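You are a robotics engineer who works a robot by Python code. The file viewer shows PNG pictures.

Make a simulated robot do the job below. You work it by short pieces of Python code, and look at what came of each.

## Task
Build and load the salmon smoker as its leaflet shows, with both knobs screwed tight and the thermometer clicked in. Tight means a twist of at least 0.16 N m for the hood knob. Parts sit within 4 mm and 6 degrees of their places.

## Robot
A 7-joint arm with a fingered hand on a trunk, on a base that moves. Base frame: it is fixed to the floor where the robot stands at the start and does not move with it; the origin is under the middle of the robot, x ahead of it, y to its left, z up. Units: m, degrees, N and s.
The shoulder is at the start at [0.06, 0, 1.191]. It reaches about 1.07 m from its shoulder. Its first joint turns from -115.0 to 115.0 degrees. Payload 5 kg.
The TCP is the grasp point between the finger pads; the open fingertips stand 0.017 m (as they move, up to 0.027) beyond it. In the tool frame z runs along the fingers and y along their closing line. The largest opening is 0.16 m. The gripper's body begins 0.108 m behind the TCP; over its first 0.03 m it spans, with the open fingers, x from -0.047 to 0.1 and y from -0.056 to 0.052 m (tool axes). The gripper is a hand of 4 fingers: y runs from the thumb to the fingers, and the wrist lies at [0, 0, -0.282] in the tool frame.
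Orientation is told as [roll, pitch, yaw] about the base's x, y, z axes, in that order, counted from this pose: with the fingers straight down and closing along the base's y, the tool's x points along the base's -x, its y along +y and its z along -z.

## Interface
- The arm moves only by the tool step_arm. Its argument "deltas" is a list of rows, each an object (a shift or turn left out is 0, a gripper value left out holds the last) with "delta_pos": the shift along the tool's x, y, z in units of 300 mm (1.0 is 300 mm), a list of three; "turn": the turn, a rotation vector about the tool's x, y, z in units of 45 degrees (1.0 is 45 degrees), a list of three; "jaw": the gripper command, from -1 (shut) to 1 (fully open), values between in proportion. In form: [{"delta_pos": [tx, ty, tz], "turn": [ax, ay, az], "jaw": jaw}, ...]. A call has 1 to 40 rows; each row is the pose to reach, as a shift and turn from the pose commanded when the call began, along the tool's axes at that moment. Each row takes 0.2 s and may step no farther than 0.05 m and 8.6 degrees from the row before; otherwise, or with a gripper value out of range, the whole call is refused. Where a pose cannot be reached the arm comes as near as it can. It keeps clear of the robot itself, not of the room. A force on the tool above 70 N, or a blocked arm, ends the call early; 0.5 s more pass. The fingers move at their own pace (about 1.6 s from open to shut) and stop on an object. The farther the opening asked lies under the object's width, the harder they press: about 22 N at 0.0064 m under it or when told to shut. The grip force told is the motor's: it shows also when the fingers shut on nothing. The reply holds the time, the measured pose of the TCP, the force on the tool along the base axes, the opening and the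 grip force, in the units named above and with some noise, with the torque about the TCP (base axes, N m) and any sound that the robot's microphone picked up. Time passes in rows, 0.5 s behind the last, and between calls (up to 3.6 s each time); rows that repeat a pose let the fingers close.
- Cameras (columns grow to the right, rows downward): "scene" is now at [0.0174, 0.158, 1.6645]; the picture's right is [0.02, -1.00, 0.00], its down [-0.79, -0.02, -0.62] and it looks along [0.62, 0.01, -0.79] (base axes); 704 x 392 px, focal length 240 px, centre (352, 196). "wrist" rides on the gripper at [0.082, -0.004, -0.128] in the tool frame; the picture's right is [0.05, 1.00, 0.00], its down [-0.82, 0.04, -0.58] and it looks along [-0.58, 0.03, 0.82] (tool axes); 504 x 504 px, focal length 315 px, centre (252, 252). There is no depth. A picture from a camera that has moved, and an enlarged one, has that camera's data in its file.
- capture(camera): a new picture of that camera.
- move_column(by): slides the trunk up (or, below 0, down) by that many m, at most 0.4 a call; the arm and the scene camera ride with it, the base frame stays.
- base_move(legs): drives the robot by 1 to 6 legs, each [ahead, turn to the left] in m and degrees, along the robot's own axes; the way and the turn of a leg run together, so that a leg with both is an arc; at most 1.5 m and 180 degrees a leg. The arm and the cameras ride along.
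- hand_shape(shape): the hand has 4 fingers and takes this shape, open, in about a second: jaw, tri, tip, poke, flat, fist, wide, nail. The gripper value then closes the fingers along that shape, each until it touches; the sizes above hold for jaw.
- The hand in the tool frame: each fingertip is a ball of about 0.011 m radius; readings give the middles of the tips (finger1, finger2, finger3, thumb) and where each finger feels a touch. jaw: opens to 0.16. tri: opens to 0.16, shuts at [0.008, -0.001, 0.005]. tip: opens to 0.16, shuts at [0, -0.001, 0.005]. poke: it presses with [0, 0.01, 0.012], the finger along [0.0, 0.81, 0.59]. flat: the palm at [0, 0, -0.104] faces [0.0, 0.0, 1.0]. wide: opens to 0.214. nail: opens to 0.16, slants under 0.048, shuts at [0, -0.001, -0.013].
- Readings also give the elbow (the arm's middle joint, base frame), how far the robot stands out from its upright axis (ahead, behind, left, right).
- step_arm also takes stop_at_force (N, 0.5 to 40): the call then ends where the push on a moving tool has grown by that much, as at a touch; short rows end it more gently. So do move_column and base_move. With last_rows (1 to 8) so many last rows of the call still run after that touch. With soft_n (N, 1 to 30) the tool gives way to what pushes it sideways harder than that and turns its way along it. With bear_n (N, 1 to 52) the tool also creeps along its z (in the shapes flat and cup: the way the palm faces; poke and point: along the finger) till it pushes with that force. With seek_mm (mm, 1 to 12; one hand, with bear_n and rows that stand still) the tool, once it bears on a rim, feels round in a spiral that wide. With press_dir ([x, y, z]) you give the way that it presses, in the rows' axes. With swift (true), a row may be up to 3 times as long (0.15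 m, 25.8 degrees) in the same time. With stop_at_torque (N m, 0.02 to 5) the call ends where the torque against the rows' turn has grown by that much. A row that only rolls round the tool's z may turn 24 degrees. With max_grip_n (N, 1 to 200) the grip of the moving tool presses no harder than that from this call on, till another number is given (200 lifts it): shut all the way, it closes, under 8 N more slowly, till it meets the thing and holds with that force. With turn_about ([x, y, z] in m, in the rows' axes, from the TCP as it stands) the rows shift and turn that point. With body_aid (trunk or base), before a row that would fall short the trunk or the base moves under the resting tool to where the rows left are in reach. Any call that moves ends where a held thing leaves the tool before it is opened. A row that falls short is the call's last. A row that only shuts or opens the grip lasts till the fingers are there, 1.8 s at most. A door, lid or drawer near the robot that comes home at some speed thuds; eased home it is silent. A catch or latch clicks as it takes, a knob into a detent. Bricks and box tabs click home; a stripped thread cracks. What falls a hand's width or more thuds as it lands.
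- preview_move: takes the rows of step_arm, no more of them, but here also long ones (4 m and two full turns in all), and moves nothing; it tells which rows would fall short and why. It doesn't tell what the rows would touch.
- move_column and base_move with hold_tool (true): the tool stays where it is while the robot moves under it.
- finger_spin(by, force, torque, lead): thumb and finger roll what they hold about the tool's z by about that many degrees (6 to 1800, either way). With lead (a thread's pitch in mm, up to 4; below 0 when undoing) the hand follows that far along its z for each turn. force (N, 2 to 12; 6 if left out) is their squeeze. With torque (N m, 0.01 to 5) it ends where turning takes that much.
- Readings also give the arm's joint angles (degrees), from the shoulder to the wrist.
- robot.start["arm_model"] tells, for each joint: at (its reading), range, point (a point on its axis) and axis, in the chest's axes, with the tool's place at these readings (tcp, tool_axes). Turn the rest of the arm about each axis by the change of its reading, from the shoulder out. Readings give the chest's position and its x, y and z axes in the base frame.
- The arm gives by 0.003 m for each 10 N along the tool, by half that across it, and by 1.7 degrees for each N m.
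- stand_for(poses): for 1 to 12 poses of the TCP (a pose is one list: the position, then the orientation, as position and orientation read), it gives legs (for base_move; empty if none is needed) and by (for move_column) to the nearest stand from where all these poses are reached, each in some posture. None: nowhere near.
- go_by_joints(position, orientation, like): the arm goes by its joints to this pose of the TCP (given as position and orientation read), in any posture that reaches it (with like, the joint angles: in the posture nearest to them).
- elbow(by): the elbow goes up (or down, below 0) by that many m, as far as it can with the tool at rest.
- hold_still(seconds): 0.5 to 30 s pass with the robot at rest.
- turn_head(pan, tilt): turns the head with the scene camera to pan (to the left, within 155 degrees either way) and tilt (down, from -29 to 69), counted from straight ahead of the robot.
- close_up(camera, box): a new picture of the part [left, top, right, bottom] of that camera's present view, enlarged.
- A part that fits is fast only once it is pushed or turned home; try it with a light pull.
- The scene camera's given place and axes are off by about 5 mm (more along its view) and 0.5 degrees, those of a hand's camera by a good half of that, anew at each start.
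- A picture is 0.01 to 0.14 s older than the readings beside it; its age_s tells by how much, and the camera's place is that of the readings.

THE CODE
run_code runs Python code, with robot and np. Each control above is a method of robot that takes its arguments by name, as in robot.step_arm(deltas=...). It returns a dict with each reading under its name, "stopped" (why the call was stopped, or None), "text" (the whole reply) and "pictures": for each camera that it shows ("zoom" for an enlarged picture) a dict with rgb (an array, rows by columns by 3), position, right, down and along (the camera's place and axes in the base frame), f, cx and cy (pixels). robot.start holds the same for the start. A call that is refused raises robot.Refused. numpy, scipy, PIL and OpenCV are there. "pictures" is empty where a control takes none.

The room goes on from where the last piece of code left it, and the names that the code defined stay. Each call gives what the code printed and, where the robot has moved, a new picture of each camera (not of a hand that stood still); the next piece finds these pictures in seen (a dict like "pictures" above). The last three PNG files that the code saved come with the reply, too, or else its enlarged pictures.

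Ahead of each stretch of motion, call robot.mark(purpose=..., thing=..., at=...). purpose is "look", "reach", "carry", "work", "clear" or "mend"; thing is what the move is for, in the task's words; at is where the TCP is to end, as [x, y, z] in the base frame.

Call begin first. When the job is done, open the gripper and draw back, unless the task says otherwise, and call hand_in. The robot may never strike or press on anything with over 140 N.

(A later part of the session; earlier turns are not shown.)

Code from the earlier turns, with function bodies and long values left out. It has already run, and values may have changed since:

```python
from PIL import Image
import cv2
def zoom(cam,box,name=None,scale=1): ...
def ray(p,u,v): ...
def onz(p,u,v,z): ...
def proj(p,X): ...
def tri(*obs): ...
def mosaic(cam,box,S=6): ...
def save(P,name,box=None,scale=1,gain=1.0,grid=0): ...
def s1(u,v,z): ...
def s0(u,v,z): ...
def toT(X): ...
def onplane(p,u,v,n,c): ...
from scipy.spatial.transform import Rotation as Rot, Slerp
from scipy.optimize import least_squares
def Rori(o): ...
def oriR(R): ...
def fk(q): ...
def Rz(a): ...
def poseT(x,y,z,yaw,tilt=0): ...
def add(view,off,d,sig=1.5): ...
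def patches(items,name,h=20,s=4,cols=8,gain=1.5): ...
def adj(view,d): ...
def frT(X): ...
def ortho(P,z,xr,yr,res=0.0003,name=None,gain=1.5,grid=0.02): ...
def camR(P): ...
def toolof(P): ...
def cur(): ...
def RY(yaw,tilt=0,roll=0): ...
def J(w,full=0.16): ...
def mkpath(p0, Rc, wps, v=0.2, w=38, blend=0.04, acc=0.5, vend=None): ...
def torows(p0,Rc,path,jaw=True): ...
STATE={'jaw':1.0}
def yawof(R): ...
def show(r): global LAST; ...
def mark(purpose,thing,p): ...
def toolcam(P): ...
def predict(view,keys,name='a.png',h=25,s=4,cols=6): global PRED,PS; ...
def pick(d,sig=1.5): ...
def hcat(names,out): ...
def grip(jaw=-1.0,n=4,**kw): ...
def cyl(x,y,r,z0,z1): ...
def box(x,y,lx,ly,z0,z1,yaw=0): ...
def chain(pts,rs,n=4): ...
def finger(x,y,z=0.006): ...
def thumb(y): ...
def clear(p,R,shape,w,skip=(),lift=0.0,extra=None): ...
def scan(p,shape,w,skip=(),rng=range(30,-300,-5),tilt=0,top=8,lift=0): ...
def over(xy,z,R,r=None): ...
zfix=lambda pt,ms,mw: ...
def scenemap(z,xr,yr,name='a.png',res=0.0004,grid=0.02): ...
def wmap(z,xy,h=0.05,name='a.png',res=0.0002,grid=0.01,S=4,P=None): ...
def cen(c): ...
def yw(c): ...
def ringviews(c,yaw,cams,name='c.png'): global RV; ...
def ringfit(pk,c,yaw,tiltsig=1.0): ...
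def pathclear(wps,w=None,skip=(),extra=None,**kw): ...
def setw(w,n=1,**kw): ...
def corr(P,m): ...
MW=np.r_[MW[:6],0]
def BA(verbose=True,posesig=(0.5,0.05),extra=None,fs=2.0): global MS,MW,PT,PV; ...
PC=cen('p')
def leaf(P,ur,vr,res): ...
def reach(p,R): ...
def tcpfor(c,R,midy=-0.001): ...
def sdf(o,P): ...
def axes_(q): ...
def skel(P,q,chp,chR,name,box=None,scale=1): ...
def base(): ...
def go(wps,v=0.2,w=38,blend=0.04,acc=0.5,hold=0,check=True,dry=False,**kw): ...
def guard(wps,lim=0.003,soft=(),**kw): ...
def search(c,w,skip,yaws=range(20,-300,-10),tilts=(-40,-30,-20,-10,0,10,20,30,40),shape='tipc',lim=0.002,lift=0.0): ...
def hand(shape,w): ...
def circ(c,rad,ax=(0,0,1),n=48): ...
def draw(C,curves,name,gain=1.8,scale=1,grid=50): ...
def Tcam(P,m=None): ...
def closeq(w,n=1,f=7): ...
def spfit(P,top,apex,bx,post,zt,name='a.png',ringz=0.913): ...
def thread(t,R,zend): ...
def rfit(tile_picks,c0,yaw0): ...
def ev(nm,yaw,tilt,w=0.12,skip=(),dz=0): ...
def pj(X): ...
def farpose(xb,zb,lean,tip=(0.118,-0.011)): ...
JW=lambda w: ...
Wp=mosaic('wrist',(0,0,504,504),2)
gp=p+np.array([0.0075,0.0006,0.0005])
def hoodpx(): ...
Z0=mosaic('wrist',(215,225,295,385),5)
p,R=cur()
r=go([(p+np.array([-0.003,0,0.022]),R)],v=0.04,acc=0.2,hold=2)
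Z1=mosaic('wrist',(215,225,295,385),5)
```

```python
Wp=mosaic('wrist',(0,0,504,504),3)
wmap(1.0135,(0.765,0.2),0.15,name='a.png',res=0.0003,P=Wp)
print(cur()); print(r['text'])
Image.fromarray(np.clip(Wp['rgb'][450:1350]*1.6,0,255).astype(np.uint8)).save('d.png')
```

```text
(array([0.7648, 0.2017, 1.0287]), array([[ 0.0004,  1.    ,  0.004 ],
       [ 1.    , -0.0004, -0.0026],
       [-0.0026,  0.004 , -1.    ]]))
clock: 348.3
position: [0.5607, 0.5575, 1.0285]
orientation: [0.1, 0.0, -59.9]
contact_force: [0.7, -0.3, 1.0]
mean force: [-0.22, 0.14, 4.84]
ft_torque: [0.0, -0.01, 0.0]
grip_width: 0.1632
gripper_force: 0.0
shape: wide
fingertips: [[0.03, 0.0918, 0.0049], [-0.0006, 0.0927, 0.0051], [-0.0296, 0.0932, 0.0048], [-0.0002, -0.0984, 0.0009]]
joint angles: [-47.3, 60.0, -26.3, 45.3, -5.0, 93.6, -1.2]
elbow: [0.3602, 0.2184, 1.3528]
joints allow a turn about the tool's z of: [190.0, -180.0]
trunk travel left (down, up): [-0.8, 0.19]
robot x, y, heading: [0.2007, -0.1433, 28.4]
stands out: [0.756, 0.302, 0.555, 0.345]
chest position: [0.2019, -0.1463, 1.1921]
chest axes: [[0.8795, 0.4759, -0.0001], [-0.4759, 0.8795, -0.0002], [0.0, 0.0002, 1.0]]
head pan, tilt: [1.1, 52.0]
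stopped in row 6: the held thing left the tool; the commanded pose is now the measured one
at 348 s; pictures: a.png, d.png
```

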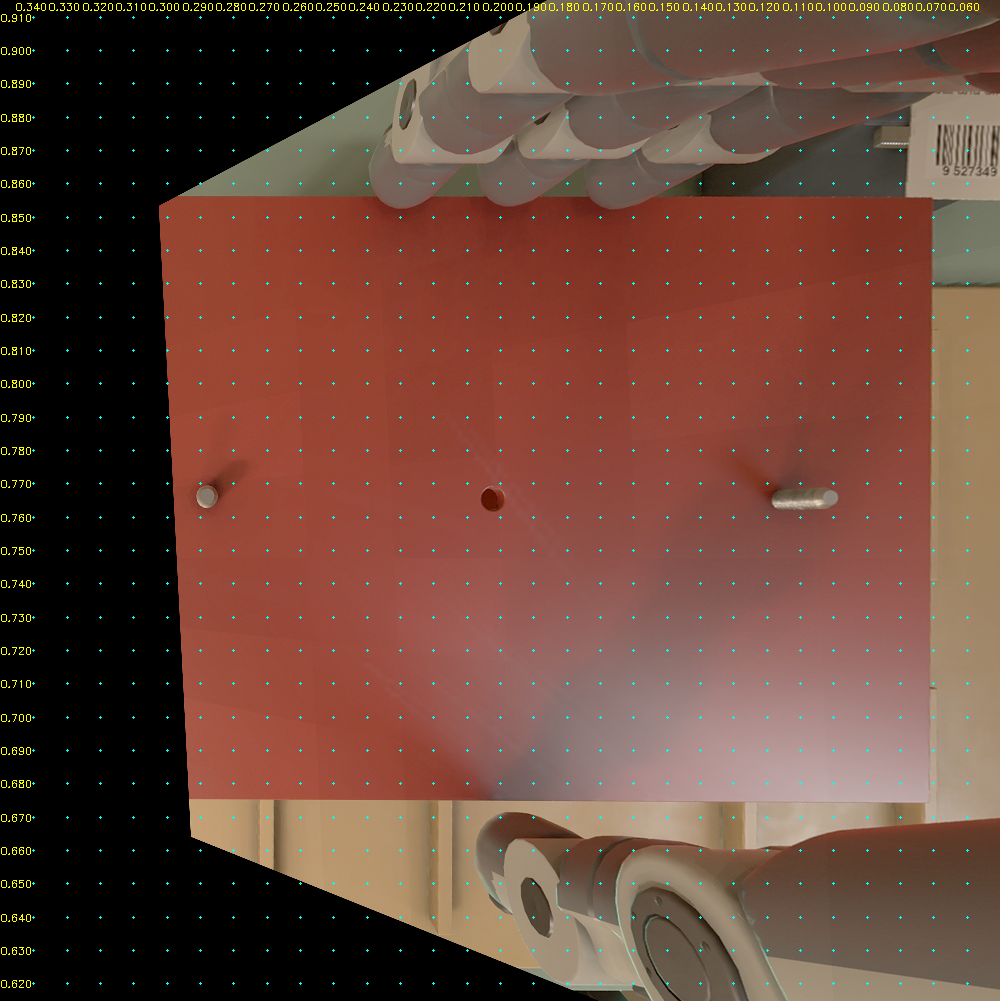

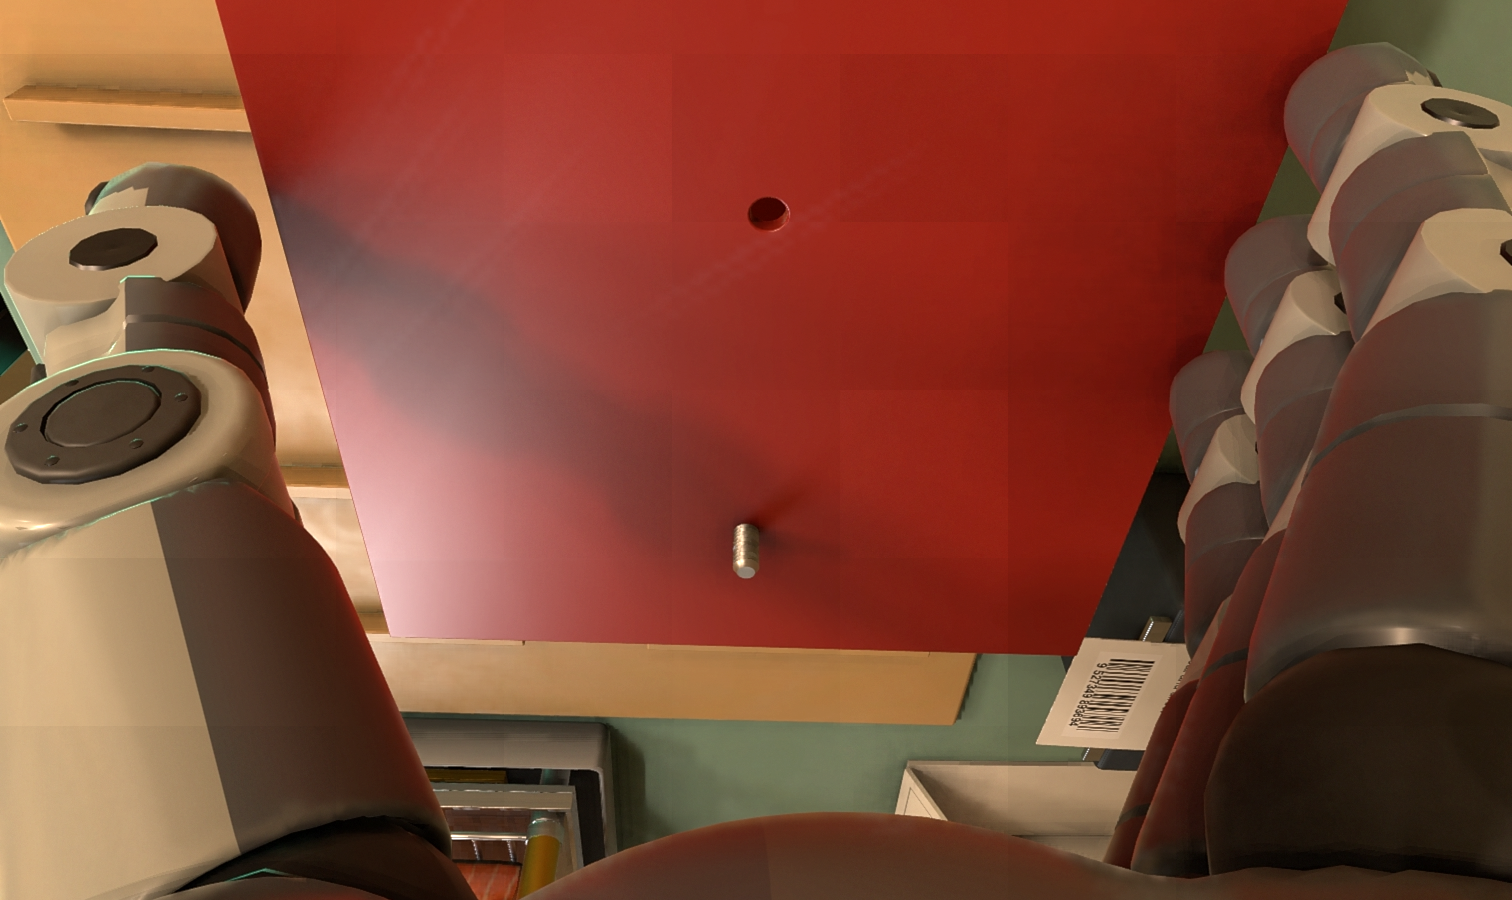

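```python
p,R=cur(); STATE['aim']=None
Rh=RY(-90.2,0,-1.05); gp=np.array([0.766,0.2024,1.0098])
mark('mend','hood',gp)
r=go([(p+[0.0005,0,0.001],R,JW(0.2)),(p+[0.001,0,0.0],Rh,JW(0.2)),(gp,Rh,JW(0.2))],v=0.025,w=5,blend=0.001,dry=True)
r=setw(0.2) if False else grip(JW(0.2),n=1)
r=go([(gp,Rh,JW(0.2))],v=0.03,hold=1)
print(r['fingertips'],r['grip_width'],toT(np.array(r['position'])))
def hoodfit(P,show=True):
    # red top face outline -> plane pose in the tool frame
    C=corr(P,MW); p,R=cur(); im=P['rgb'].astype(float)
    return C,p,R
Wp=mosaic('wrist',(0,0,504,504),3)
wmap(1.0135,(0.765,0.2),0.15,name='a.png',res=0.0003,P=Wp)
```

```text
8 every row is in reach
fingertips at the last pose, as now bent (base frame): [[0.625, 0.631, 1.007], [0.641, 0.605, 1.007], [0.655, 0.579, 1.007], [0.476, 0.51, 1.007]]
T pos [0.7648 0.2019 1.0288] yaw -90.02 z axis [ 0.0052 -0.0028 -1.    ] | F [0.4 0.  0. ] Tq [-0.01  0.03  0.  ] w 0.1988 gf 0.0 | q [-47.3, 60.0, -26.3, 45.4, -5.0, 93.5, -1.2] stopped None
    ['mean force: [-0.03, 0.04, -0.05]', "joints allow a turn about the tool's z of: [190.0, -180.0]"]
[[0.0297, 0.1108, -0.0073], [0.0005, 0.1102, -0.0069], [-0.0305, 0.11, -0.007], [0.0005, -0.1123, -0.0095]]
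T pos [0.7653 0.202  1.0097] yaw -89.89 z axis [ 0.0134 -0.0022 -0.9999] | F [0.4 0.2 0.1] Tq [ 0.04  0.02 -0.02] w 0.1988 gf 0.0 | q [-47.7, 60.5, -26.0, 47.3, -3.8, 90.0, 0.1] stopped None
    ["joints allow a turn about the tool's z of: [190.0, -190.0]"]
[[0.0297, 0.1108, -0.0073], [-0.0001, 0.1112, -0.0076], [-0.0298, 0.1108, -0.0073], [0.0005, -0.1123, -0.0095]] 0.1988 [0.7649 0.204  1.0092]
at 351 s; pictures: scene, wrist, a.png
```

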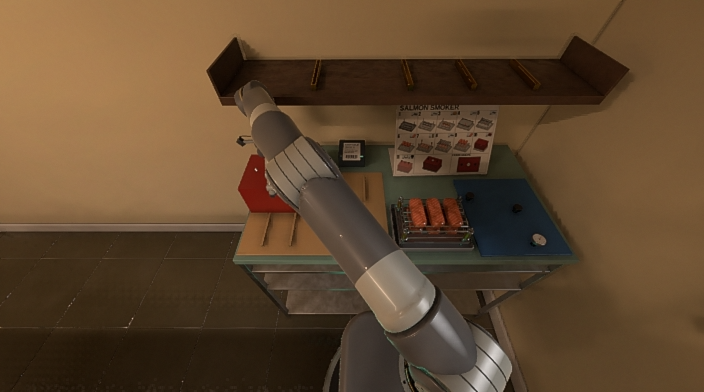

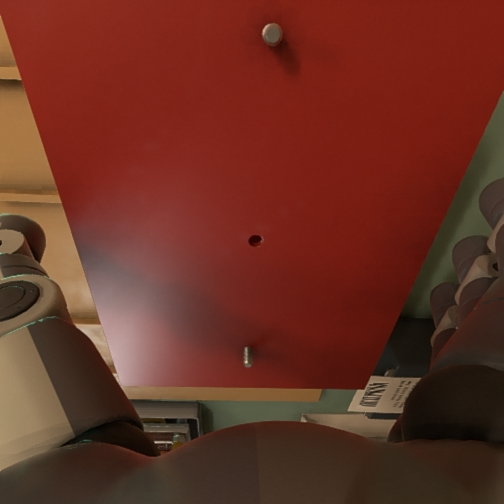

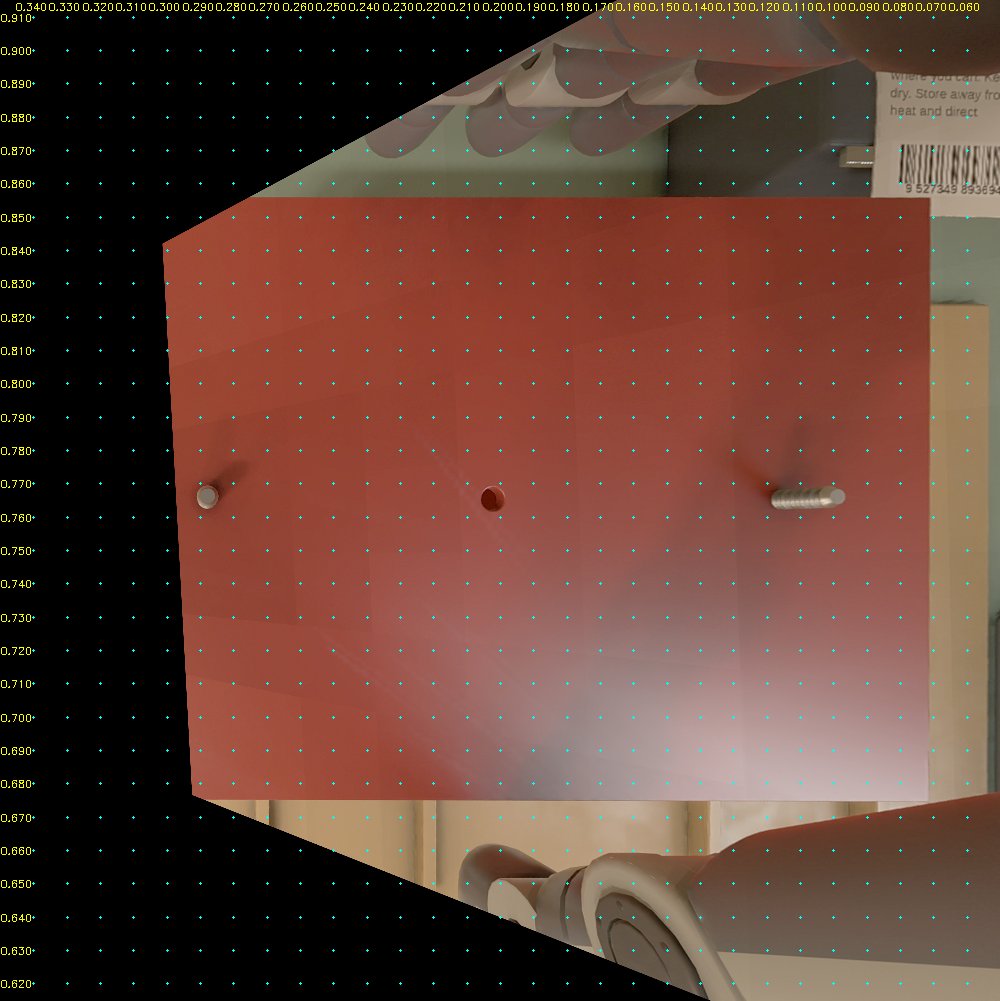

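```python
r=grip(JW(0.15),n=5,max_grip_n=200)
print(r['grip_width'],toT(np.array(r['position'])))
```

```text
T pos [0.7652 0.2032 1.0112] yaw -90.01 z axis [ 0.0146  0.0009 -0.9999] | F [5.3 0.5 3.2] Tq [-0.01 -0.    0.01] w 0.1754 gf 22.0 | q [-47.6, 60.5, -26.0, 47.0, -3.9, 90.2, 0.0] stopped None
    ['mean force: [1.52, 1.48, 2.38]', 'touch: [[0.0304, 0.0888, 0.001], [-0.0006, 0.0891, 0.0013], [-0.0311, 0.0897, 0.0006], [0.0, -0.0902, -0.0015]]', "joints allow a turn about the tool's z of: [190.0, -190.0]"]
[[0.0296, 0.0978, 0.0012], [0.0001, 0.0974, 0.0021], [-0.0298, 0.0977, 0.0013], [0.0006, -0.1012, -0.0006]]
0.1754 [0.7661 0.2029 1.0125]
at 353 s; pictures: scene, wrist
```

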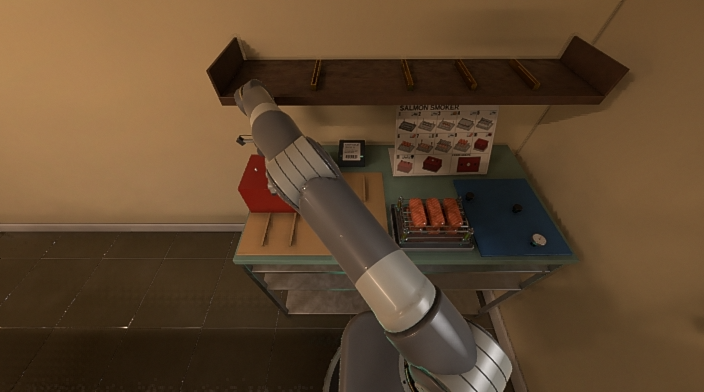

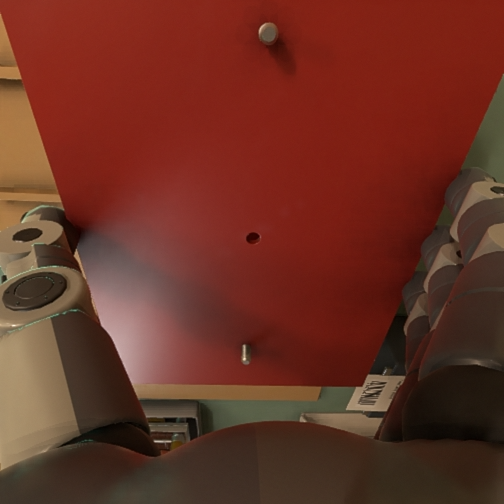

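```python
def ztool():
    # height of the hood's top in the tool frame, from its width in the wrist picture
    P=robot.capture(camera='wrist')['pictures']['wrist']; return P
Z0=mosaic('wrist',(215,215,295,385),5)
p,R=cur(); STATE['aim']=None
mark('carry','hood',np.array([PC[0],PC[1],1.008]))
r=go([(p+np.array([-0.001,0,0.006]),R)],v=0.01,acc=0.1,hold=2)
print(r['fingertips'],r['grip_width'],toT(np.array(r['position'])))
Z1=mosaic('wrist',(215,215,295,385),5)
Image.fromarray(np.clip(np.hstack([Z0['rgb'],Z1['rgb']])*1.5,0,255).astype(np.uint8)).save('d.png')
```

```text
T pos [0.7632 0.203  1.0153] yaw -90.06 z axis [ 0.0089 -0.0017 -1.    ] | F [ 0.6  0.6 -2.7] Tq [ 0.    0.32 -0.01] w 0.1745 gf 22.2 | q [-47.6, 60.1, -26.0, 47.2, -4.1, 90.7, -0.2] stopped None
    ['mean force: [1.14, 0.51, -1.62]', 'touch: [[0.03, 0.0884, 0.0022], [-0.0003, 0.088, 0.0032], [-0.0305, 0.088, 0.003], [-0.0002, -0.0916, 0.0022]]', "joints allow a turn about the tool's z of: [190.0, -190.0]"]
[[0.0306, 0.0968, 0.003], [-0.0003, 0.0964, 0.0022], [-0.0299, 0.0954, 0.0029], [0.0006, -0.1012, -0.0006]] 0.1745 [0.7637 0.2034 1.0137]
at 354 s; pictures: scene, wrist, d.png
```

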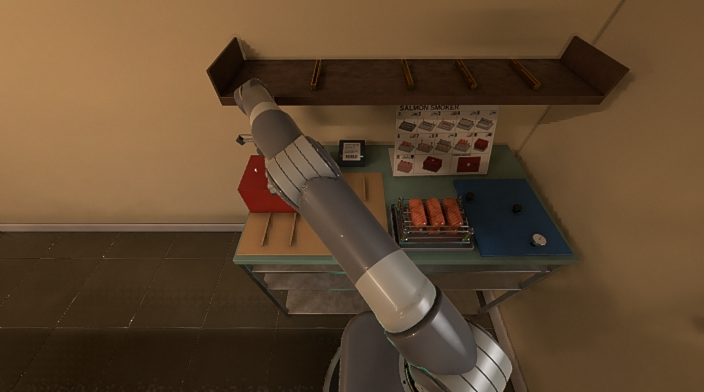

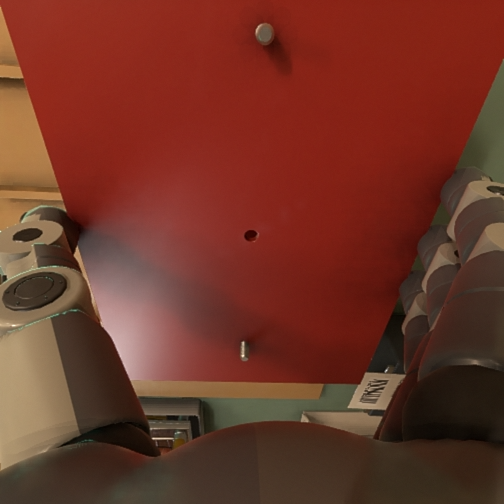

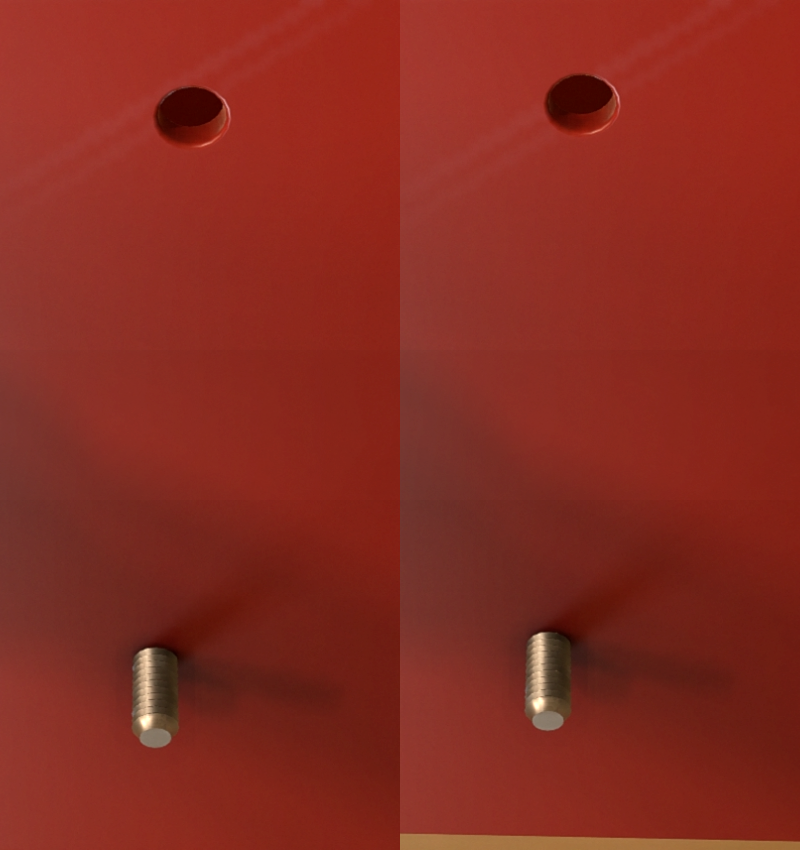

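```python
def redmask(im):
    im=im.astype(float); 
    return (im[...,0]-1.25*im[...,1]>8)&(im[...,0]>1.15*im[...,2])
def hoodpts(P,c0,yaw0,HW=0.09,HL=0.1305,span=0.006):
    # edge points of the top face near their predicted places
    C=corr(P,MW); im=cv2.GaussianBlur(P['rgb'].astype(np.float32),(0,0),1.0)
    Rm=Rz(yaw0); out=[]
    segs=[('F',[(-HW,y) for y in np.r_[np.linspace(0.02,0.07,12),np.linspace(-0.128,-0.10,5)]],(-1,0)),
          ('B',[(HW,y) for y in np.r_[np.linspace(0.045,0.055,4),np.linspace(-0.128,-0.06,10)]],(1,0)),
          ('R',[(x,-HL) for x in np.linspace(-0.08,0.08,17)],(0,-1))]
    for nm,ps,nn in segs:
        for q_ in ps:
            ts=np.linspace(-span,span,81)
            X=[c0+Rm@np.array([q_[0]+nn[0]*t,q_[1]+nn[1]*t,0]) for t in ts]
            uv=np.array([np.array(proj(C,frT(x)))[:2] for x in X],dtype=np.float32)
            if uv.min()<2 or uv[:,0].max()>im.shape[1]-3 or uv[:,1].max()>im.shape[0]-3: continue
            v=cv2.remap(im,uv[None,:,0],uv[None,:,1],cv2.INTER_LINEAR)[0]
            s=(v[:,0]-v[:,1])/(v.sum(1)+20)
            gq=-(s[4:]-s[:-4]); k=gq.argmax()
            if gq[k]<0.02 or k<2 or k>len(gq)-3: continue
            wgt=np.clip(gq[k-2:k+3],0,None); kk=(np.arange(k-2,k+3)*wgt).sum()/wgt.sum()+2
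            out.append((nm,np.array([np.interp(kk,np.arange(81),uv[:,0]),np.interp(kk,np.arange(81),uv[:,1])])))
    return C,out
def holepx(P,C,X,rad=0.008):
    uv=np.array(proj(C,frT(X)))[:2]; uv2=np.array(proj(C,frT(X+[rad,0,0])))[:2]; h=int(np.linalg.norm(uv2-uv))+4
    x0,y0=int(uv[0])-h,int(uv[1])-h
    return x0,y0,h
def planept(C,uv,c,Rm):
    o=toT(np.array(C['position'])); d=toT(np.array(onz(C,uv[0],uv[1],0.5)))-o
    n=Rm[:,2]; t=((c-o)@n)/(d@n); return Rm.T@(o+t*d-c)
def hoodfit(P,c0,yaw0,feat=(),HW=0.09,HL=0.1305,lev=None,name=None):
    C,pts=hoodpts(P,np.array(c0),yaw0,HW,HL)
    def fun(x):
        Rm=Rot.from_euler('xyz',[x[4],x[5],x[3]],degrees=True).as_matrix(); o=[]
        for nm,uv in pts:
            q_=planept(C,uv,x[:3],Rm); o.append({'F':q_[0]+HW,'B':q_[0]-HW,'R':q_[1]+HL}[nm]*1000)
        for loc,uv in feat:
            o+=list((planept(C,uv,x[:3]+Rm[:,2]*loc[2],Rm)[:2]-loc[:2])*2000)
        if lev: o+=[x[4]/lev,x[5]/lev]
        return np.array(o)
    s=least_squares(fun,np.r_[c0,yaw0,0,0],x_scale=[1e-3]*3+[1]*3,loss='soft_l1',f_scale=0.2)
    print('hood',s.x.round(4),'n',len(pts),''.join(n for n,_ in pts),'res',np.abs(s.fun).round(1))
    if name:
        im=np.clip(P['rgb']*1.5,0,255).astype(np.uint8).copy()
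        for nm,uv in pts: cv2.circle(im,(int(uv[0]),int(uv[1])),3,(0,255,255),1)
        Image.fromarray(im).save(name)
    return s.x
Wlev=Wp
x0=hoodfit(Wlev,[0.7655,0.2022,1.0142],-0.1,name='a.png')
Wn=mosaic('wrist',(0,0,504,504),3)
x1=hoodfit(Wn,[0.763,0.2022,1.0155],-0.1)
print(cur())
```

```text
hood [ 0.7653  0.2081  1.0149 -0.8124 -1.0399  0.4845] n 44 FFFFFFFFFFFFFFFBBBBBBBBBBBBBBRRRRRRRRRRRRRRR res [0.6 0.4 0.4 0.3 0.2 0.1 0.  0.1 0.2 0.3 0.5 0.5 1.5 0.4 1.3 0.  0.  0.  0.  0.4 0.4 0.4 0.2 0.  0.  0.1 0.1 0.4 0.4 0.1 0.1 0.1 0.1 0.  0.2 0.1 0.1 0.  0.  0.  0.  0.2 0.1 0.1]
hood [ 0.7612  0.1989  1.0141  0.4967  0.9408 -0.3773] n 46 FFFFFFFFFFFFFFFFFBBBBBBBBBBBBBBRRRRRRRRRRRRRRR res [0.6 0.6 0.4 0.3 0.2 0.1 0.  0.1 0.2 0.3 0.4 0.5 1.2 0.6 0.1 0.3 0.7 0.  0.  0.1 0.1 0.3 0.3 0.2 0.1 0.1 0.1 0.1 0.2 0.4 0.4 0.1 0.1 0.1 0.1 0.1 0.2 0.1 0.1 0.1 0.1 0.1 0.1 0.2 0.1 0.1]
(array([0.7632, 0.203 , 1.0153]), array([[ 0.0011,  1.    ,  0.0089],
       [ 1.    , -0.001 , -0.0017],
       [-0.0017,  0.009 , -1.    ]]))
at 354 s; pictures: a.png
```

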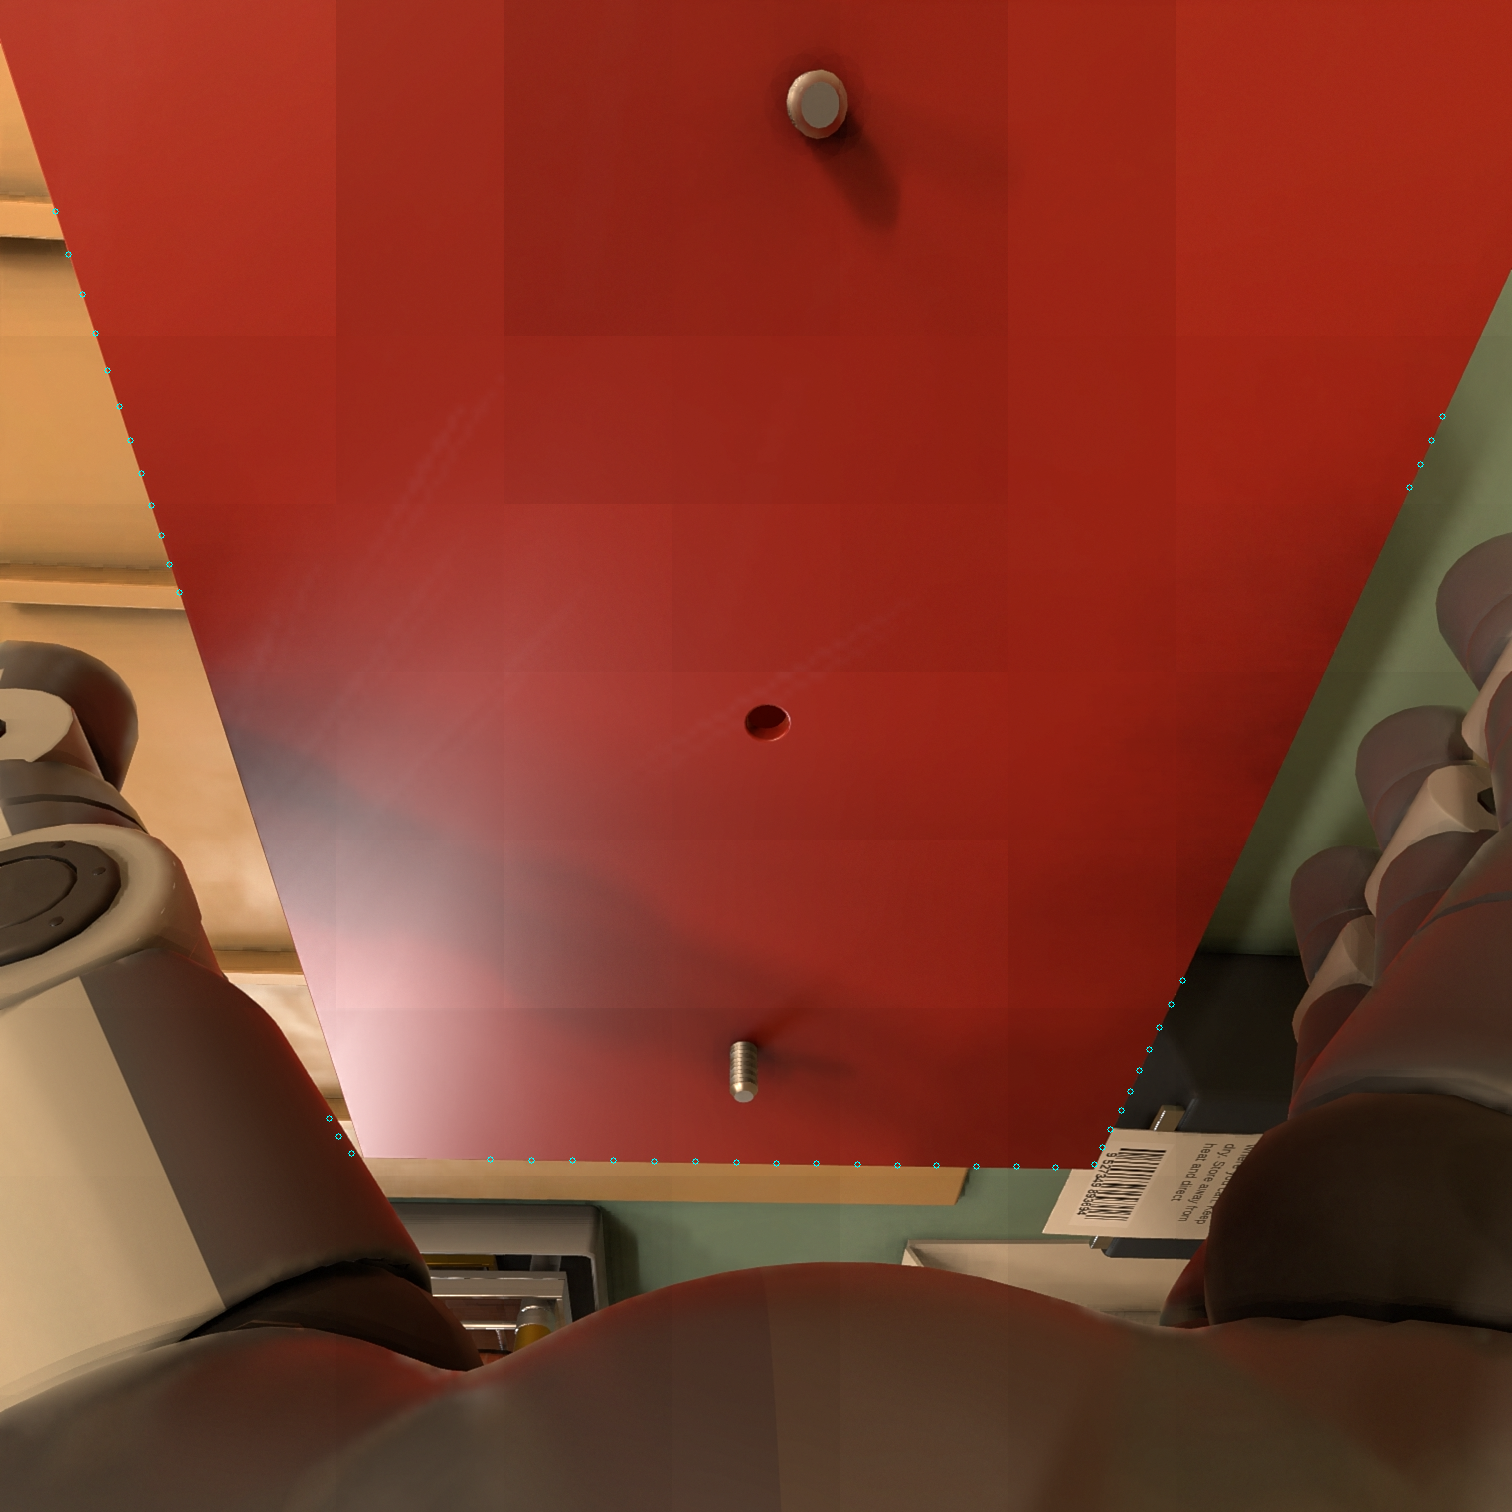

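```python
_hp=hoodpts
def hoodpts(P,c0,yaw0,HW=0.09,HL=0.1305,span=0.006):
    C,o=_hp(P,c0,yaw0,HW,HL,span); S_=P['rgb'].shape[1]/504
    return C,[(n,uv) for n,uv in o if not (n=='F' and uv[1]>260*S_)]
x0=hoodfit(Wlev,[0.7655,0.2022,1.0142],-0.1,feat=[(np.zeros(3),(768,722))],lev=0.02)
C=corr(Wlev,MW); Rm=Rz(x0[3])
for h in (0.012,0.013,0.014,0.015):
    print(h,planept(C,(820,104),x0[:3]+[0,0,h],Rm),planept(C,(743,1096),x0[:3]+[0,0,h],Rm))
print(planept(C,(768,722),x0[:3],Rm))
im=np.clip(Wn['rgb']*1.5,0,255).astype(np.uint8); Image.fromarray(im[:1250]).save('a.png')
```

```text
hood [ 0.7653  0.2028  1.014  -0.0059  0.0006  0.    ] n 41 FFFFFFFFFFFFBBBBBBBBBBBBBBRRRRRRRRRRRRRRR res [0.  0.2 0.  0.  0.  0.  0.  0.  0.  0.  0.1 0.  0.  0.  0.  0.  0.4 0.4 0.4 0.2 0.  0.1 0.1 0.1 0.4 0.4 0.1 0.1 0.2 0.1 0.  0.2 0.1 0.1 0.1 0.  0.  0.  0.1 0.1 0.  0.  0.3 0.  0. ]
0.012 [-0.      0.0851  0.    ] [-0.0004 -0.086   0.    ]
0.013 [-0.0001  0.0851  0.    ] [-0.0004 -0.0845  0.    ]
0.014 [-0.0002  0.0851  0.    ] [-0.0005 -0.0831  0.    ]
0.015 [-0.0002  0.0851  0.    ] [-0.0006 -0.0816  0.    ]
[ 0.     -0.0001  0.    ]
at 354 s; pictures: a.png
```

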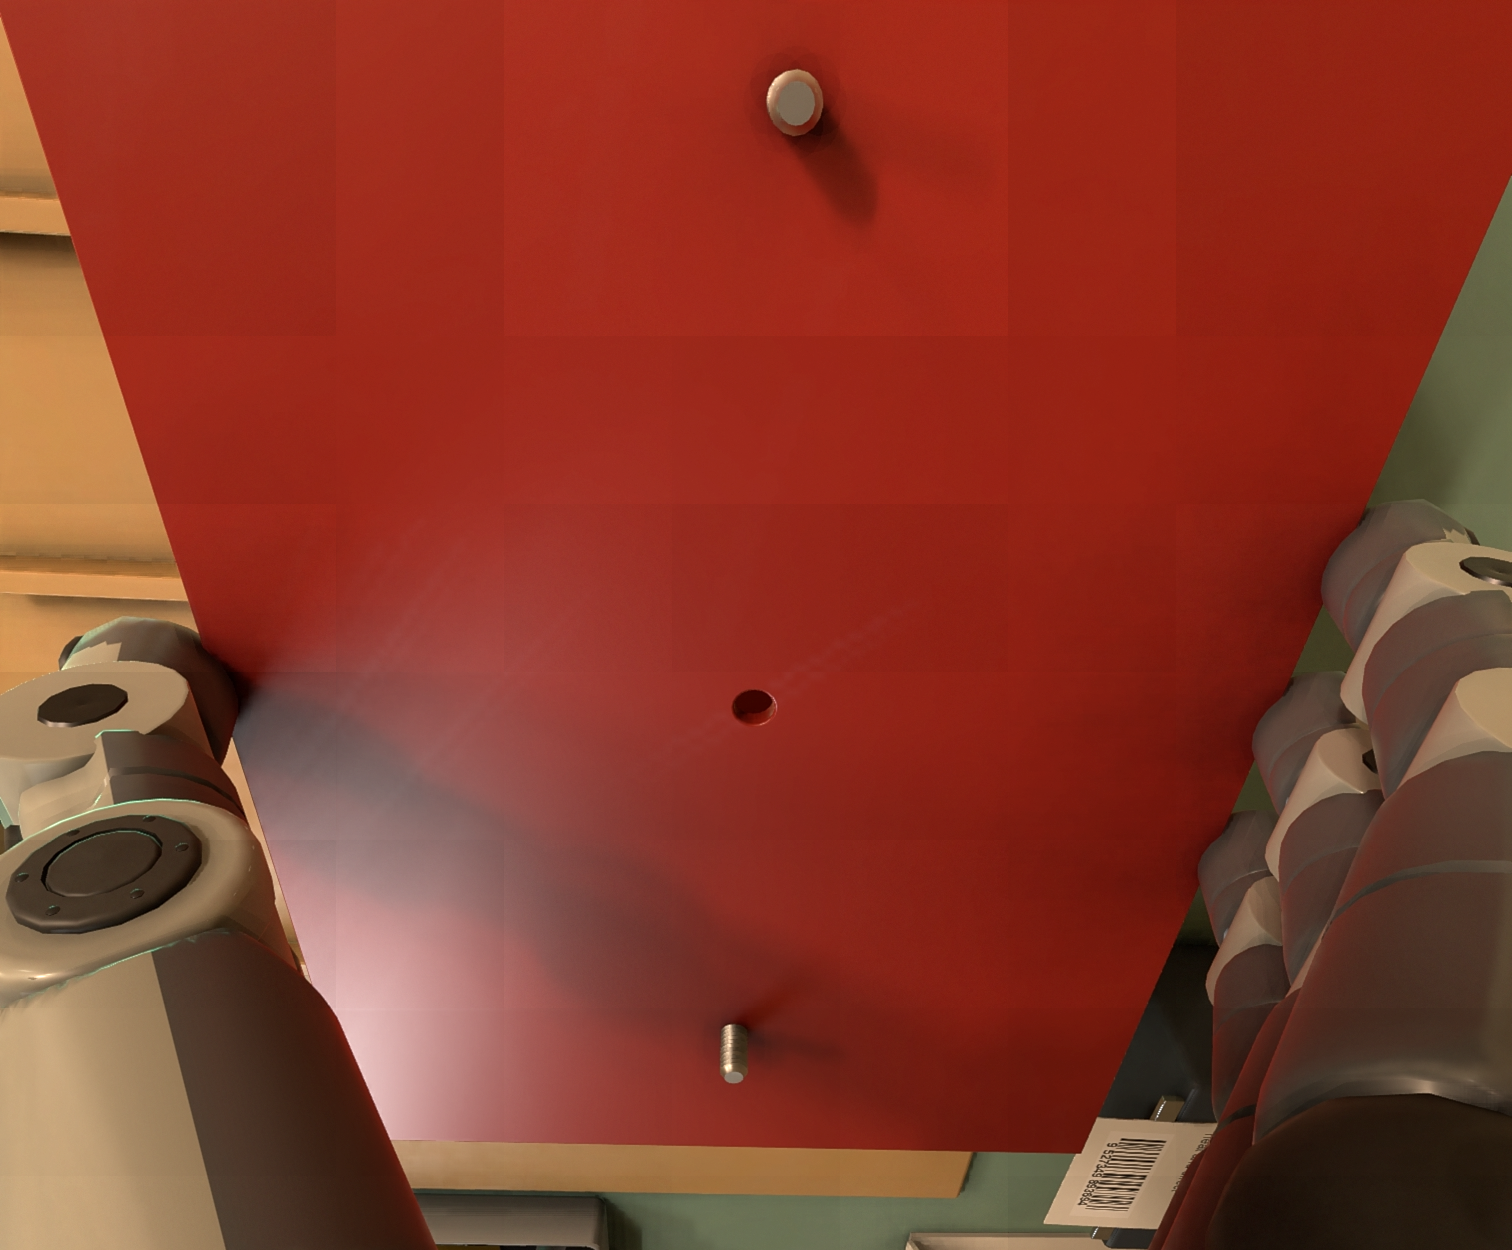

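```python
SL=np.array([0,0.085,0.0127]); SR=np.array([0,-0.085,0.0127])
x0b=hoodfit(Wlev,[0.7655,0.2022,1.0142],-0.1,feat=[(np.zeros(3),(768,722)),(SL,(820,104)),(SR,(743,1096))])
x1=hoodfit(Wn,[0.762,0.2022,1.0155],-0.1,feat=[(np.zeros(3),(754.5,707)),(SL,(797,103)),(SR,(734,1077))])
p,R=cur(); Rm=Rot.from_euler('xyz',[x1[4],x1[5],x1[3]],degrees=True).as_matrix()
for s in (-0.09,0.09): 
    e=x1[:3]+Rm@np.array([s,0,0]); print('edge',e,'tool',R.T@(e-p))
```

```text
hood [ 0.7653  0.2029  1.014  -0.0257  0.0146 -0.0269] n 41 FFFFFFFFFFFFBBBBBBBBBBBBBBRRRRRRRRRRRRRRR res [0.  0.1 0.  0.  0.  0.  0.  0.  0.1 0.1 0.1 0.1 0.  0.  0.  0.  0.4 0.4 0.4 0.2 0.1 0.1 0.1 0.1 0.4 0.4 0.2 0.2 0.1 0.1 0.1 0.2 0.  0.1 0.  0.  0.  0.  0.1 0.2 0.  0.1 0.3 0.1 0.1 0.7 0. ]
hood [ 0.761   0.2037  1.015  -0.1663  0.0101  0.0326] n 41 FFFFFFFFFFFFBBBBBBBBBBBBBBRRRRRRRRRRRRRRR res [0.  0.1 0.  0.  0.  0.1 0.1 0.1 0.1 0.1 0.  0.1 0.  0.  0.  0.  0.3 0.3 0.3 0.2 0.  0.1 0.1 0.3 0.4 0.4 0.1 0.1 0.1 0.1 0.1 0.2 0.1 0.1 0.1 0.1 0.1 0.1 0.1 0.1 0.1 0.  0.4 0.  0.1 0.2 0.1]
edge [0.671  0.204  1.0151] tool [ 0.0009 -0.0922 -0.0006]
edge [0.851  0.2035 1.015 ] tool [0.0006 0.0878 0.0011]
at 354 s; pictures: none, as the robot has not moved
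```

```python
r=robot.hold_still(seconds=1.0); print(r['text'][:600])
```

```text
clock: 355.0
position: [0.5592, 0.5585, 1.0137]
orientation: [0.5, 0.0, -59.8]
contact_force: [1.4, 0.2, -1.3]
mean force: [1.1, 0.54, -1.76]
ft_torque: [-0.14, 0.26, -0.01]
grip_width: 0.1751
gripper_force: 21.9
shape: wide
fingertips: [[0.0306, 0.0968, 0.003], [-0.0003, 0.0964, 0.0022], [-0.0299, 0.0954, 0.0029], [0.0006, -0.1012, -0.0006]]
touch: [[0.0306, 0.0887, 0.0031], [0.0002, 0.0888, 0.0029], [-0.0303, 0.0879, 0.0031], [-0.0004, -0.0916, 0.002]]
joint angles: [-47.6, 60.1, -26.0, 47.2, -4.1, 90.7, -0.2]
elbow: [0.353, 0.2203, 1.3506]
trunk travel left (down, up): [-0.8, 0.19]
robot x,
at 355 s; pictures: scene, wrist
```

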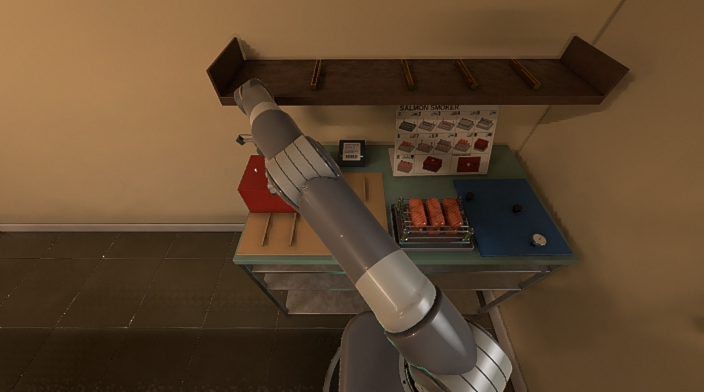

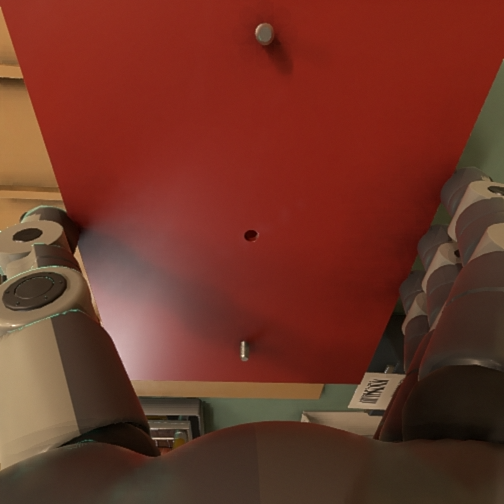

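```python
p,R=cur(); STATE['aim']=None
mark('mend','hood',np.array([0.761,0.2062,1.031]))
r=grip(JW(0.198),n=1)
HC=np.array([0.761,0.2037,1.014])
RT0=RY(-0.17)
wps=[(p+[-0.002,0,0.03],R,JW(0.19)),(np.array([0.752,0.205,1.05]),RY(-60),JW(0.13)),(np.array([0.757,0.2062,1.05]),RY(-8),JW(0.1)),(np.array([0.761,0.2062,1.04]),RT0,JW(0.1))]
r=go(wps,v=0.1,w=35,blend=0.008,hold=1)
print(r['fingertips'],r['grip_width'],toT(np.array(r['position'])))
Wp=mosaic('wrist',(0,0,504,504),3)
wmap(1.0267,(0.775,0.204),0.11,name='a.png',res=0.00025,P=Wp)
```

```text
T pos [0.763  0.2035 1.0164] yaw -89.96 z axis [ 0.0178 -0.0028 -0.9998] | F [ 0.3 -0.2  0.1] Tq [-0.02  0.    0.  ] w 0.1971 gf 0.1 | q [-47.9, 59.8, -26.1, 47.8, -4.0, 89.9, 0.2] stopped None
    ['mean force: [0.13, -0.04, -0.65]', "joints allow a turn about the tool's z of: [190.0, -190.0]"]
[[0.0301, 0.1089, -0.0063], [-0.0004, 0.1087, -0.0065], [-0.0295, 0.1095, -0.0059], [-0.0001, -0.1108, -0.0077]]
T pos [0.7622 0.207  1.0386] yaw -0.32 z axis [-0.0044  0.0023 -1.    ] | F [ 0.4  0.1 -1. ] Tq [0.01 0.01 0.01] w 0.0995 gf 0.1 | q [-40.3, 58.4, -7.7, 43.2, -21.4, 94.3, -84.8] stopped None
    ["joints allow a turn about the tool's z of: [280.0, -90.0]"]
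[[0.03, 0.0599, 0.0054], [-0.0001, 0.0604, 0.0052], [-0.0303, 0.0597, 0.0064], [-0.0007, -0.0637, 0.0036]] 0.0995 [0.7622 0.2052 1.0395]
at 360 s; pictures: scene, wrist, a.png
```

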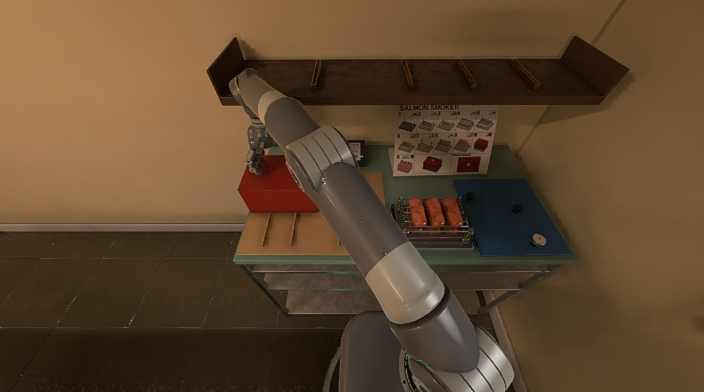

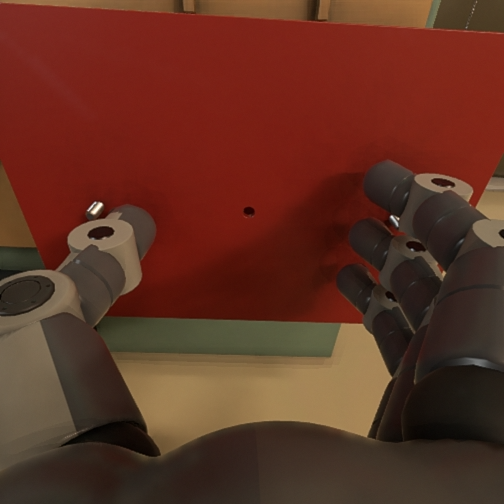

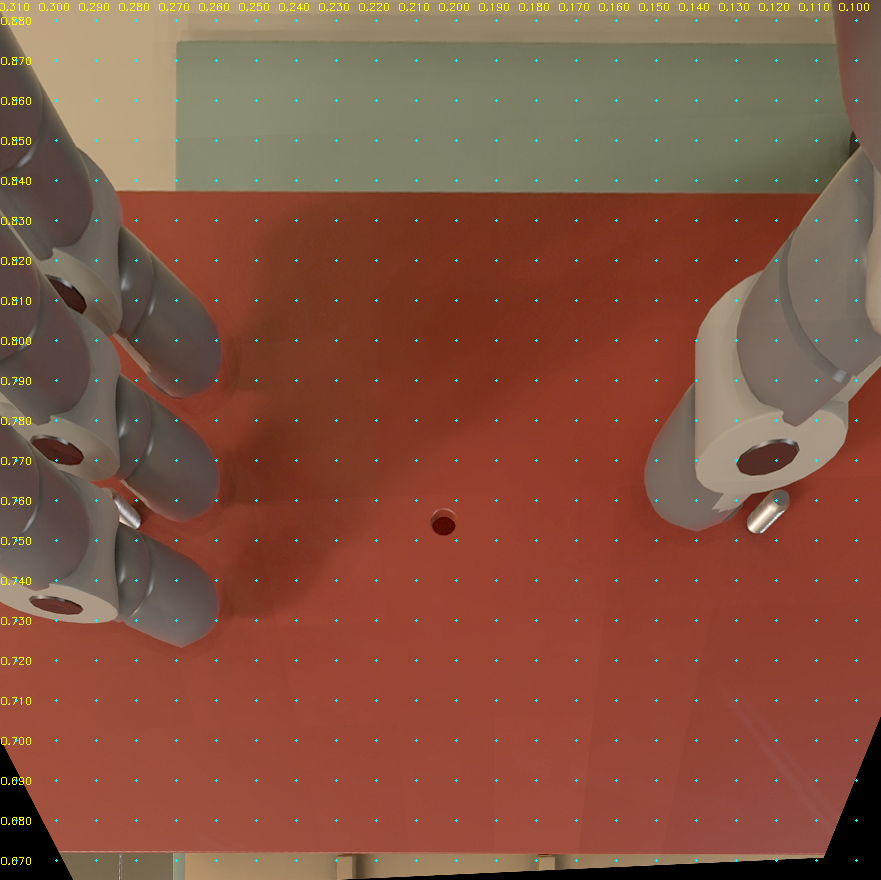

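```python
p,R=cur(); STATE['aim']=None
r=go([(np.array([0.7612,0.206,1.035]),RT0),(np.array([0.7612,0.206,1.026]),RT0)],v=0.015,blend=0.002,stop_at_force=2.5)
print(r['fingertips'],r['grip_width'],toT(np.array(r['position'])))
```

```text
T pos [0.7611 0.2051 1.0312] yaw -0.50 z axis [ 0.0068  0.0055 -1.    ] | F [-0.1  0.2  2.4] Tq [ 0.09 -0.02  0.  ] w 0.0994 gf 0.0 | q [-40.5, 57.7, -7.5, 45.9, -20.5, 91.1, -83.3] stopped stopped in row 7: the force on the tool changed by as much as was asked; the commanded pose now lies on the row's line, as far along as the tool got
    ['touch: [[0.0336, 0.0639, 0.0174], [0.0046, 0.0645, 0.0178], -, -]', "joints allow a turn about the tool's z of: [280.0, -100.0]", "stopped in row 7: the force on the tool changed by as much as was asked; the commanded pose now lies on the row's line, as far along as the tool got"]
[[0.0304, 0.0617, 0.0057], [0.0002, 0.0611, 0.0055], [-0.0303, 0.0597, 0.0064], [-0.0007, -0.0637, 0.0036]] 0.0994 [0.7614 0.2058 1.0307]
at 362 s; pictures: scene, wrist
```

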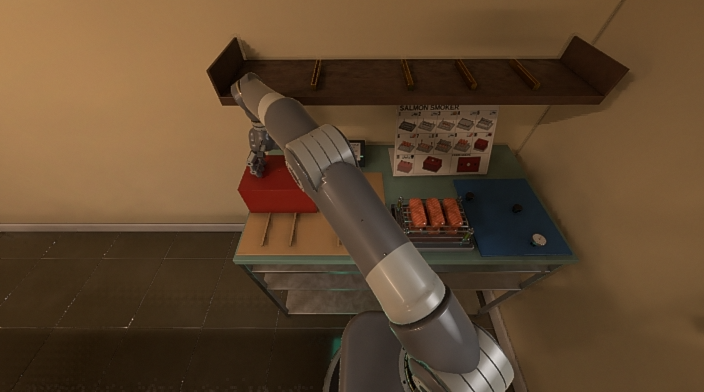

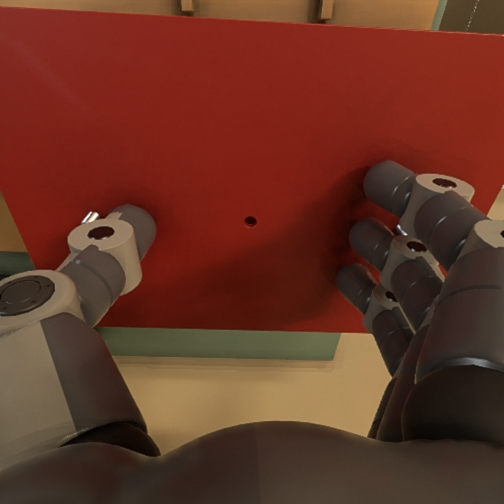

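```python
p,R=cur(); STATE['aim']=None
R2=RY(-0.3,0,-0.9); piv=np.array([0,0.064,0.0178])
p2=p+R@piv-R2@piv+np.array([0,0.0005,0.0])
print(p2)
r=go([(p2,R2,JW(0.118))],v=0.01,w=3)
r=grip(JW(0.15),n=3)
print(r['text'][:520])
```

```text
[0.7614 0.2054 1.0305]
T pos [0.761  0.2063 1.0299] yaw 0.00 z axis [-0.0038  0.0139 -0.9999] | F [ 0.5 -0.3 -0.4] Tq [-0.01  0.03  0.01] w 0.1147 gf 0.0 | q [-40.0, 58.0, -7.1, 45.6, -20.2, 91.3, -84.2] stopped None
    ["joints allow a turn about the tool's z of: [280.0, -100.0]"]
T pos [0.7603 0.2047 1.0333] yaw 0.07 z axis [-0.0018  0.0102 -0.9999] | F [-1.1 -2.   7.1] Tq [0.   0.   0.14] w 0.1429 gf 0.0 | q [-40.1, 57.9, -7.2, 45.3, -20.5, 91.8, -84.4] stopped None
    ['mean force: [0.37, -0.91, 6.2]', 'touch: [-, [-0.0015, 0.0797, 0.0111], -, [0.0, -0.0839, 0.009]]', "joints allow a turn about the tool's z of: [280.0, -100.0]"]
[[0.0304, 0.0849, 0.0056], [-0.0002, 0.0712, 0.0117], [-0.0299, 0.0863, 0.0072], [0.0006, -0.0721, 0.0061]]
clock: 368.5
position: [0.5561, 0.5581, 1.0321]
orientation: [0.5, 0.0, 30.2]
contact_force: [0.1, -2.3, 7.1]
mean force: [0.37, -0.91, 6.2]
ft_torque: [0.0, 0.0, 0.14]
grip_width: 0.1429
gripper_force: 0.0
shape: wide
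fingertips: [[0.0304, 0.0849, 0.0056], [-0.0002, 0.0712, 0.0117], [-0.0299, 0.0863, 0.0072], [0.0006, -0.0721, 0.0061]]
touch: [-, [-0.0015, 0.0797, 0.0111], -, [0.0, -0.0839, 0.009]]
joint angles: [-40.1, 57.9, -7.2, 45.3, -20.5, 91.8, -84.4]
elbow: [0.3881, 0.2031, 1.3662]
joints allow a turn about
at 369 s; pictures: scene, wrist
```

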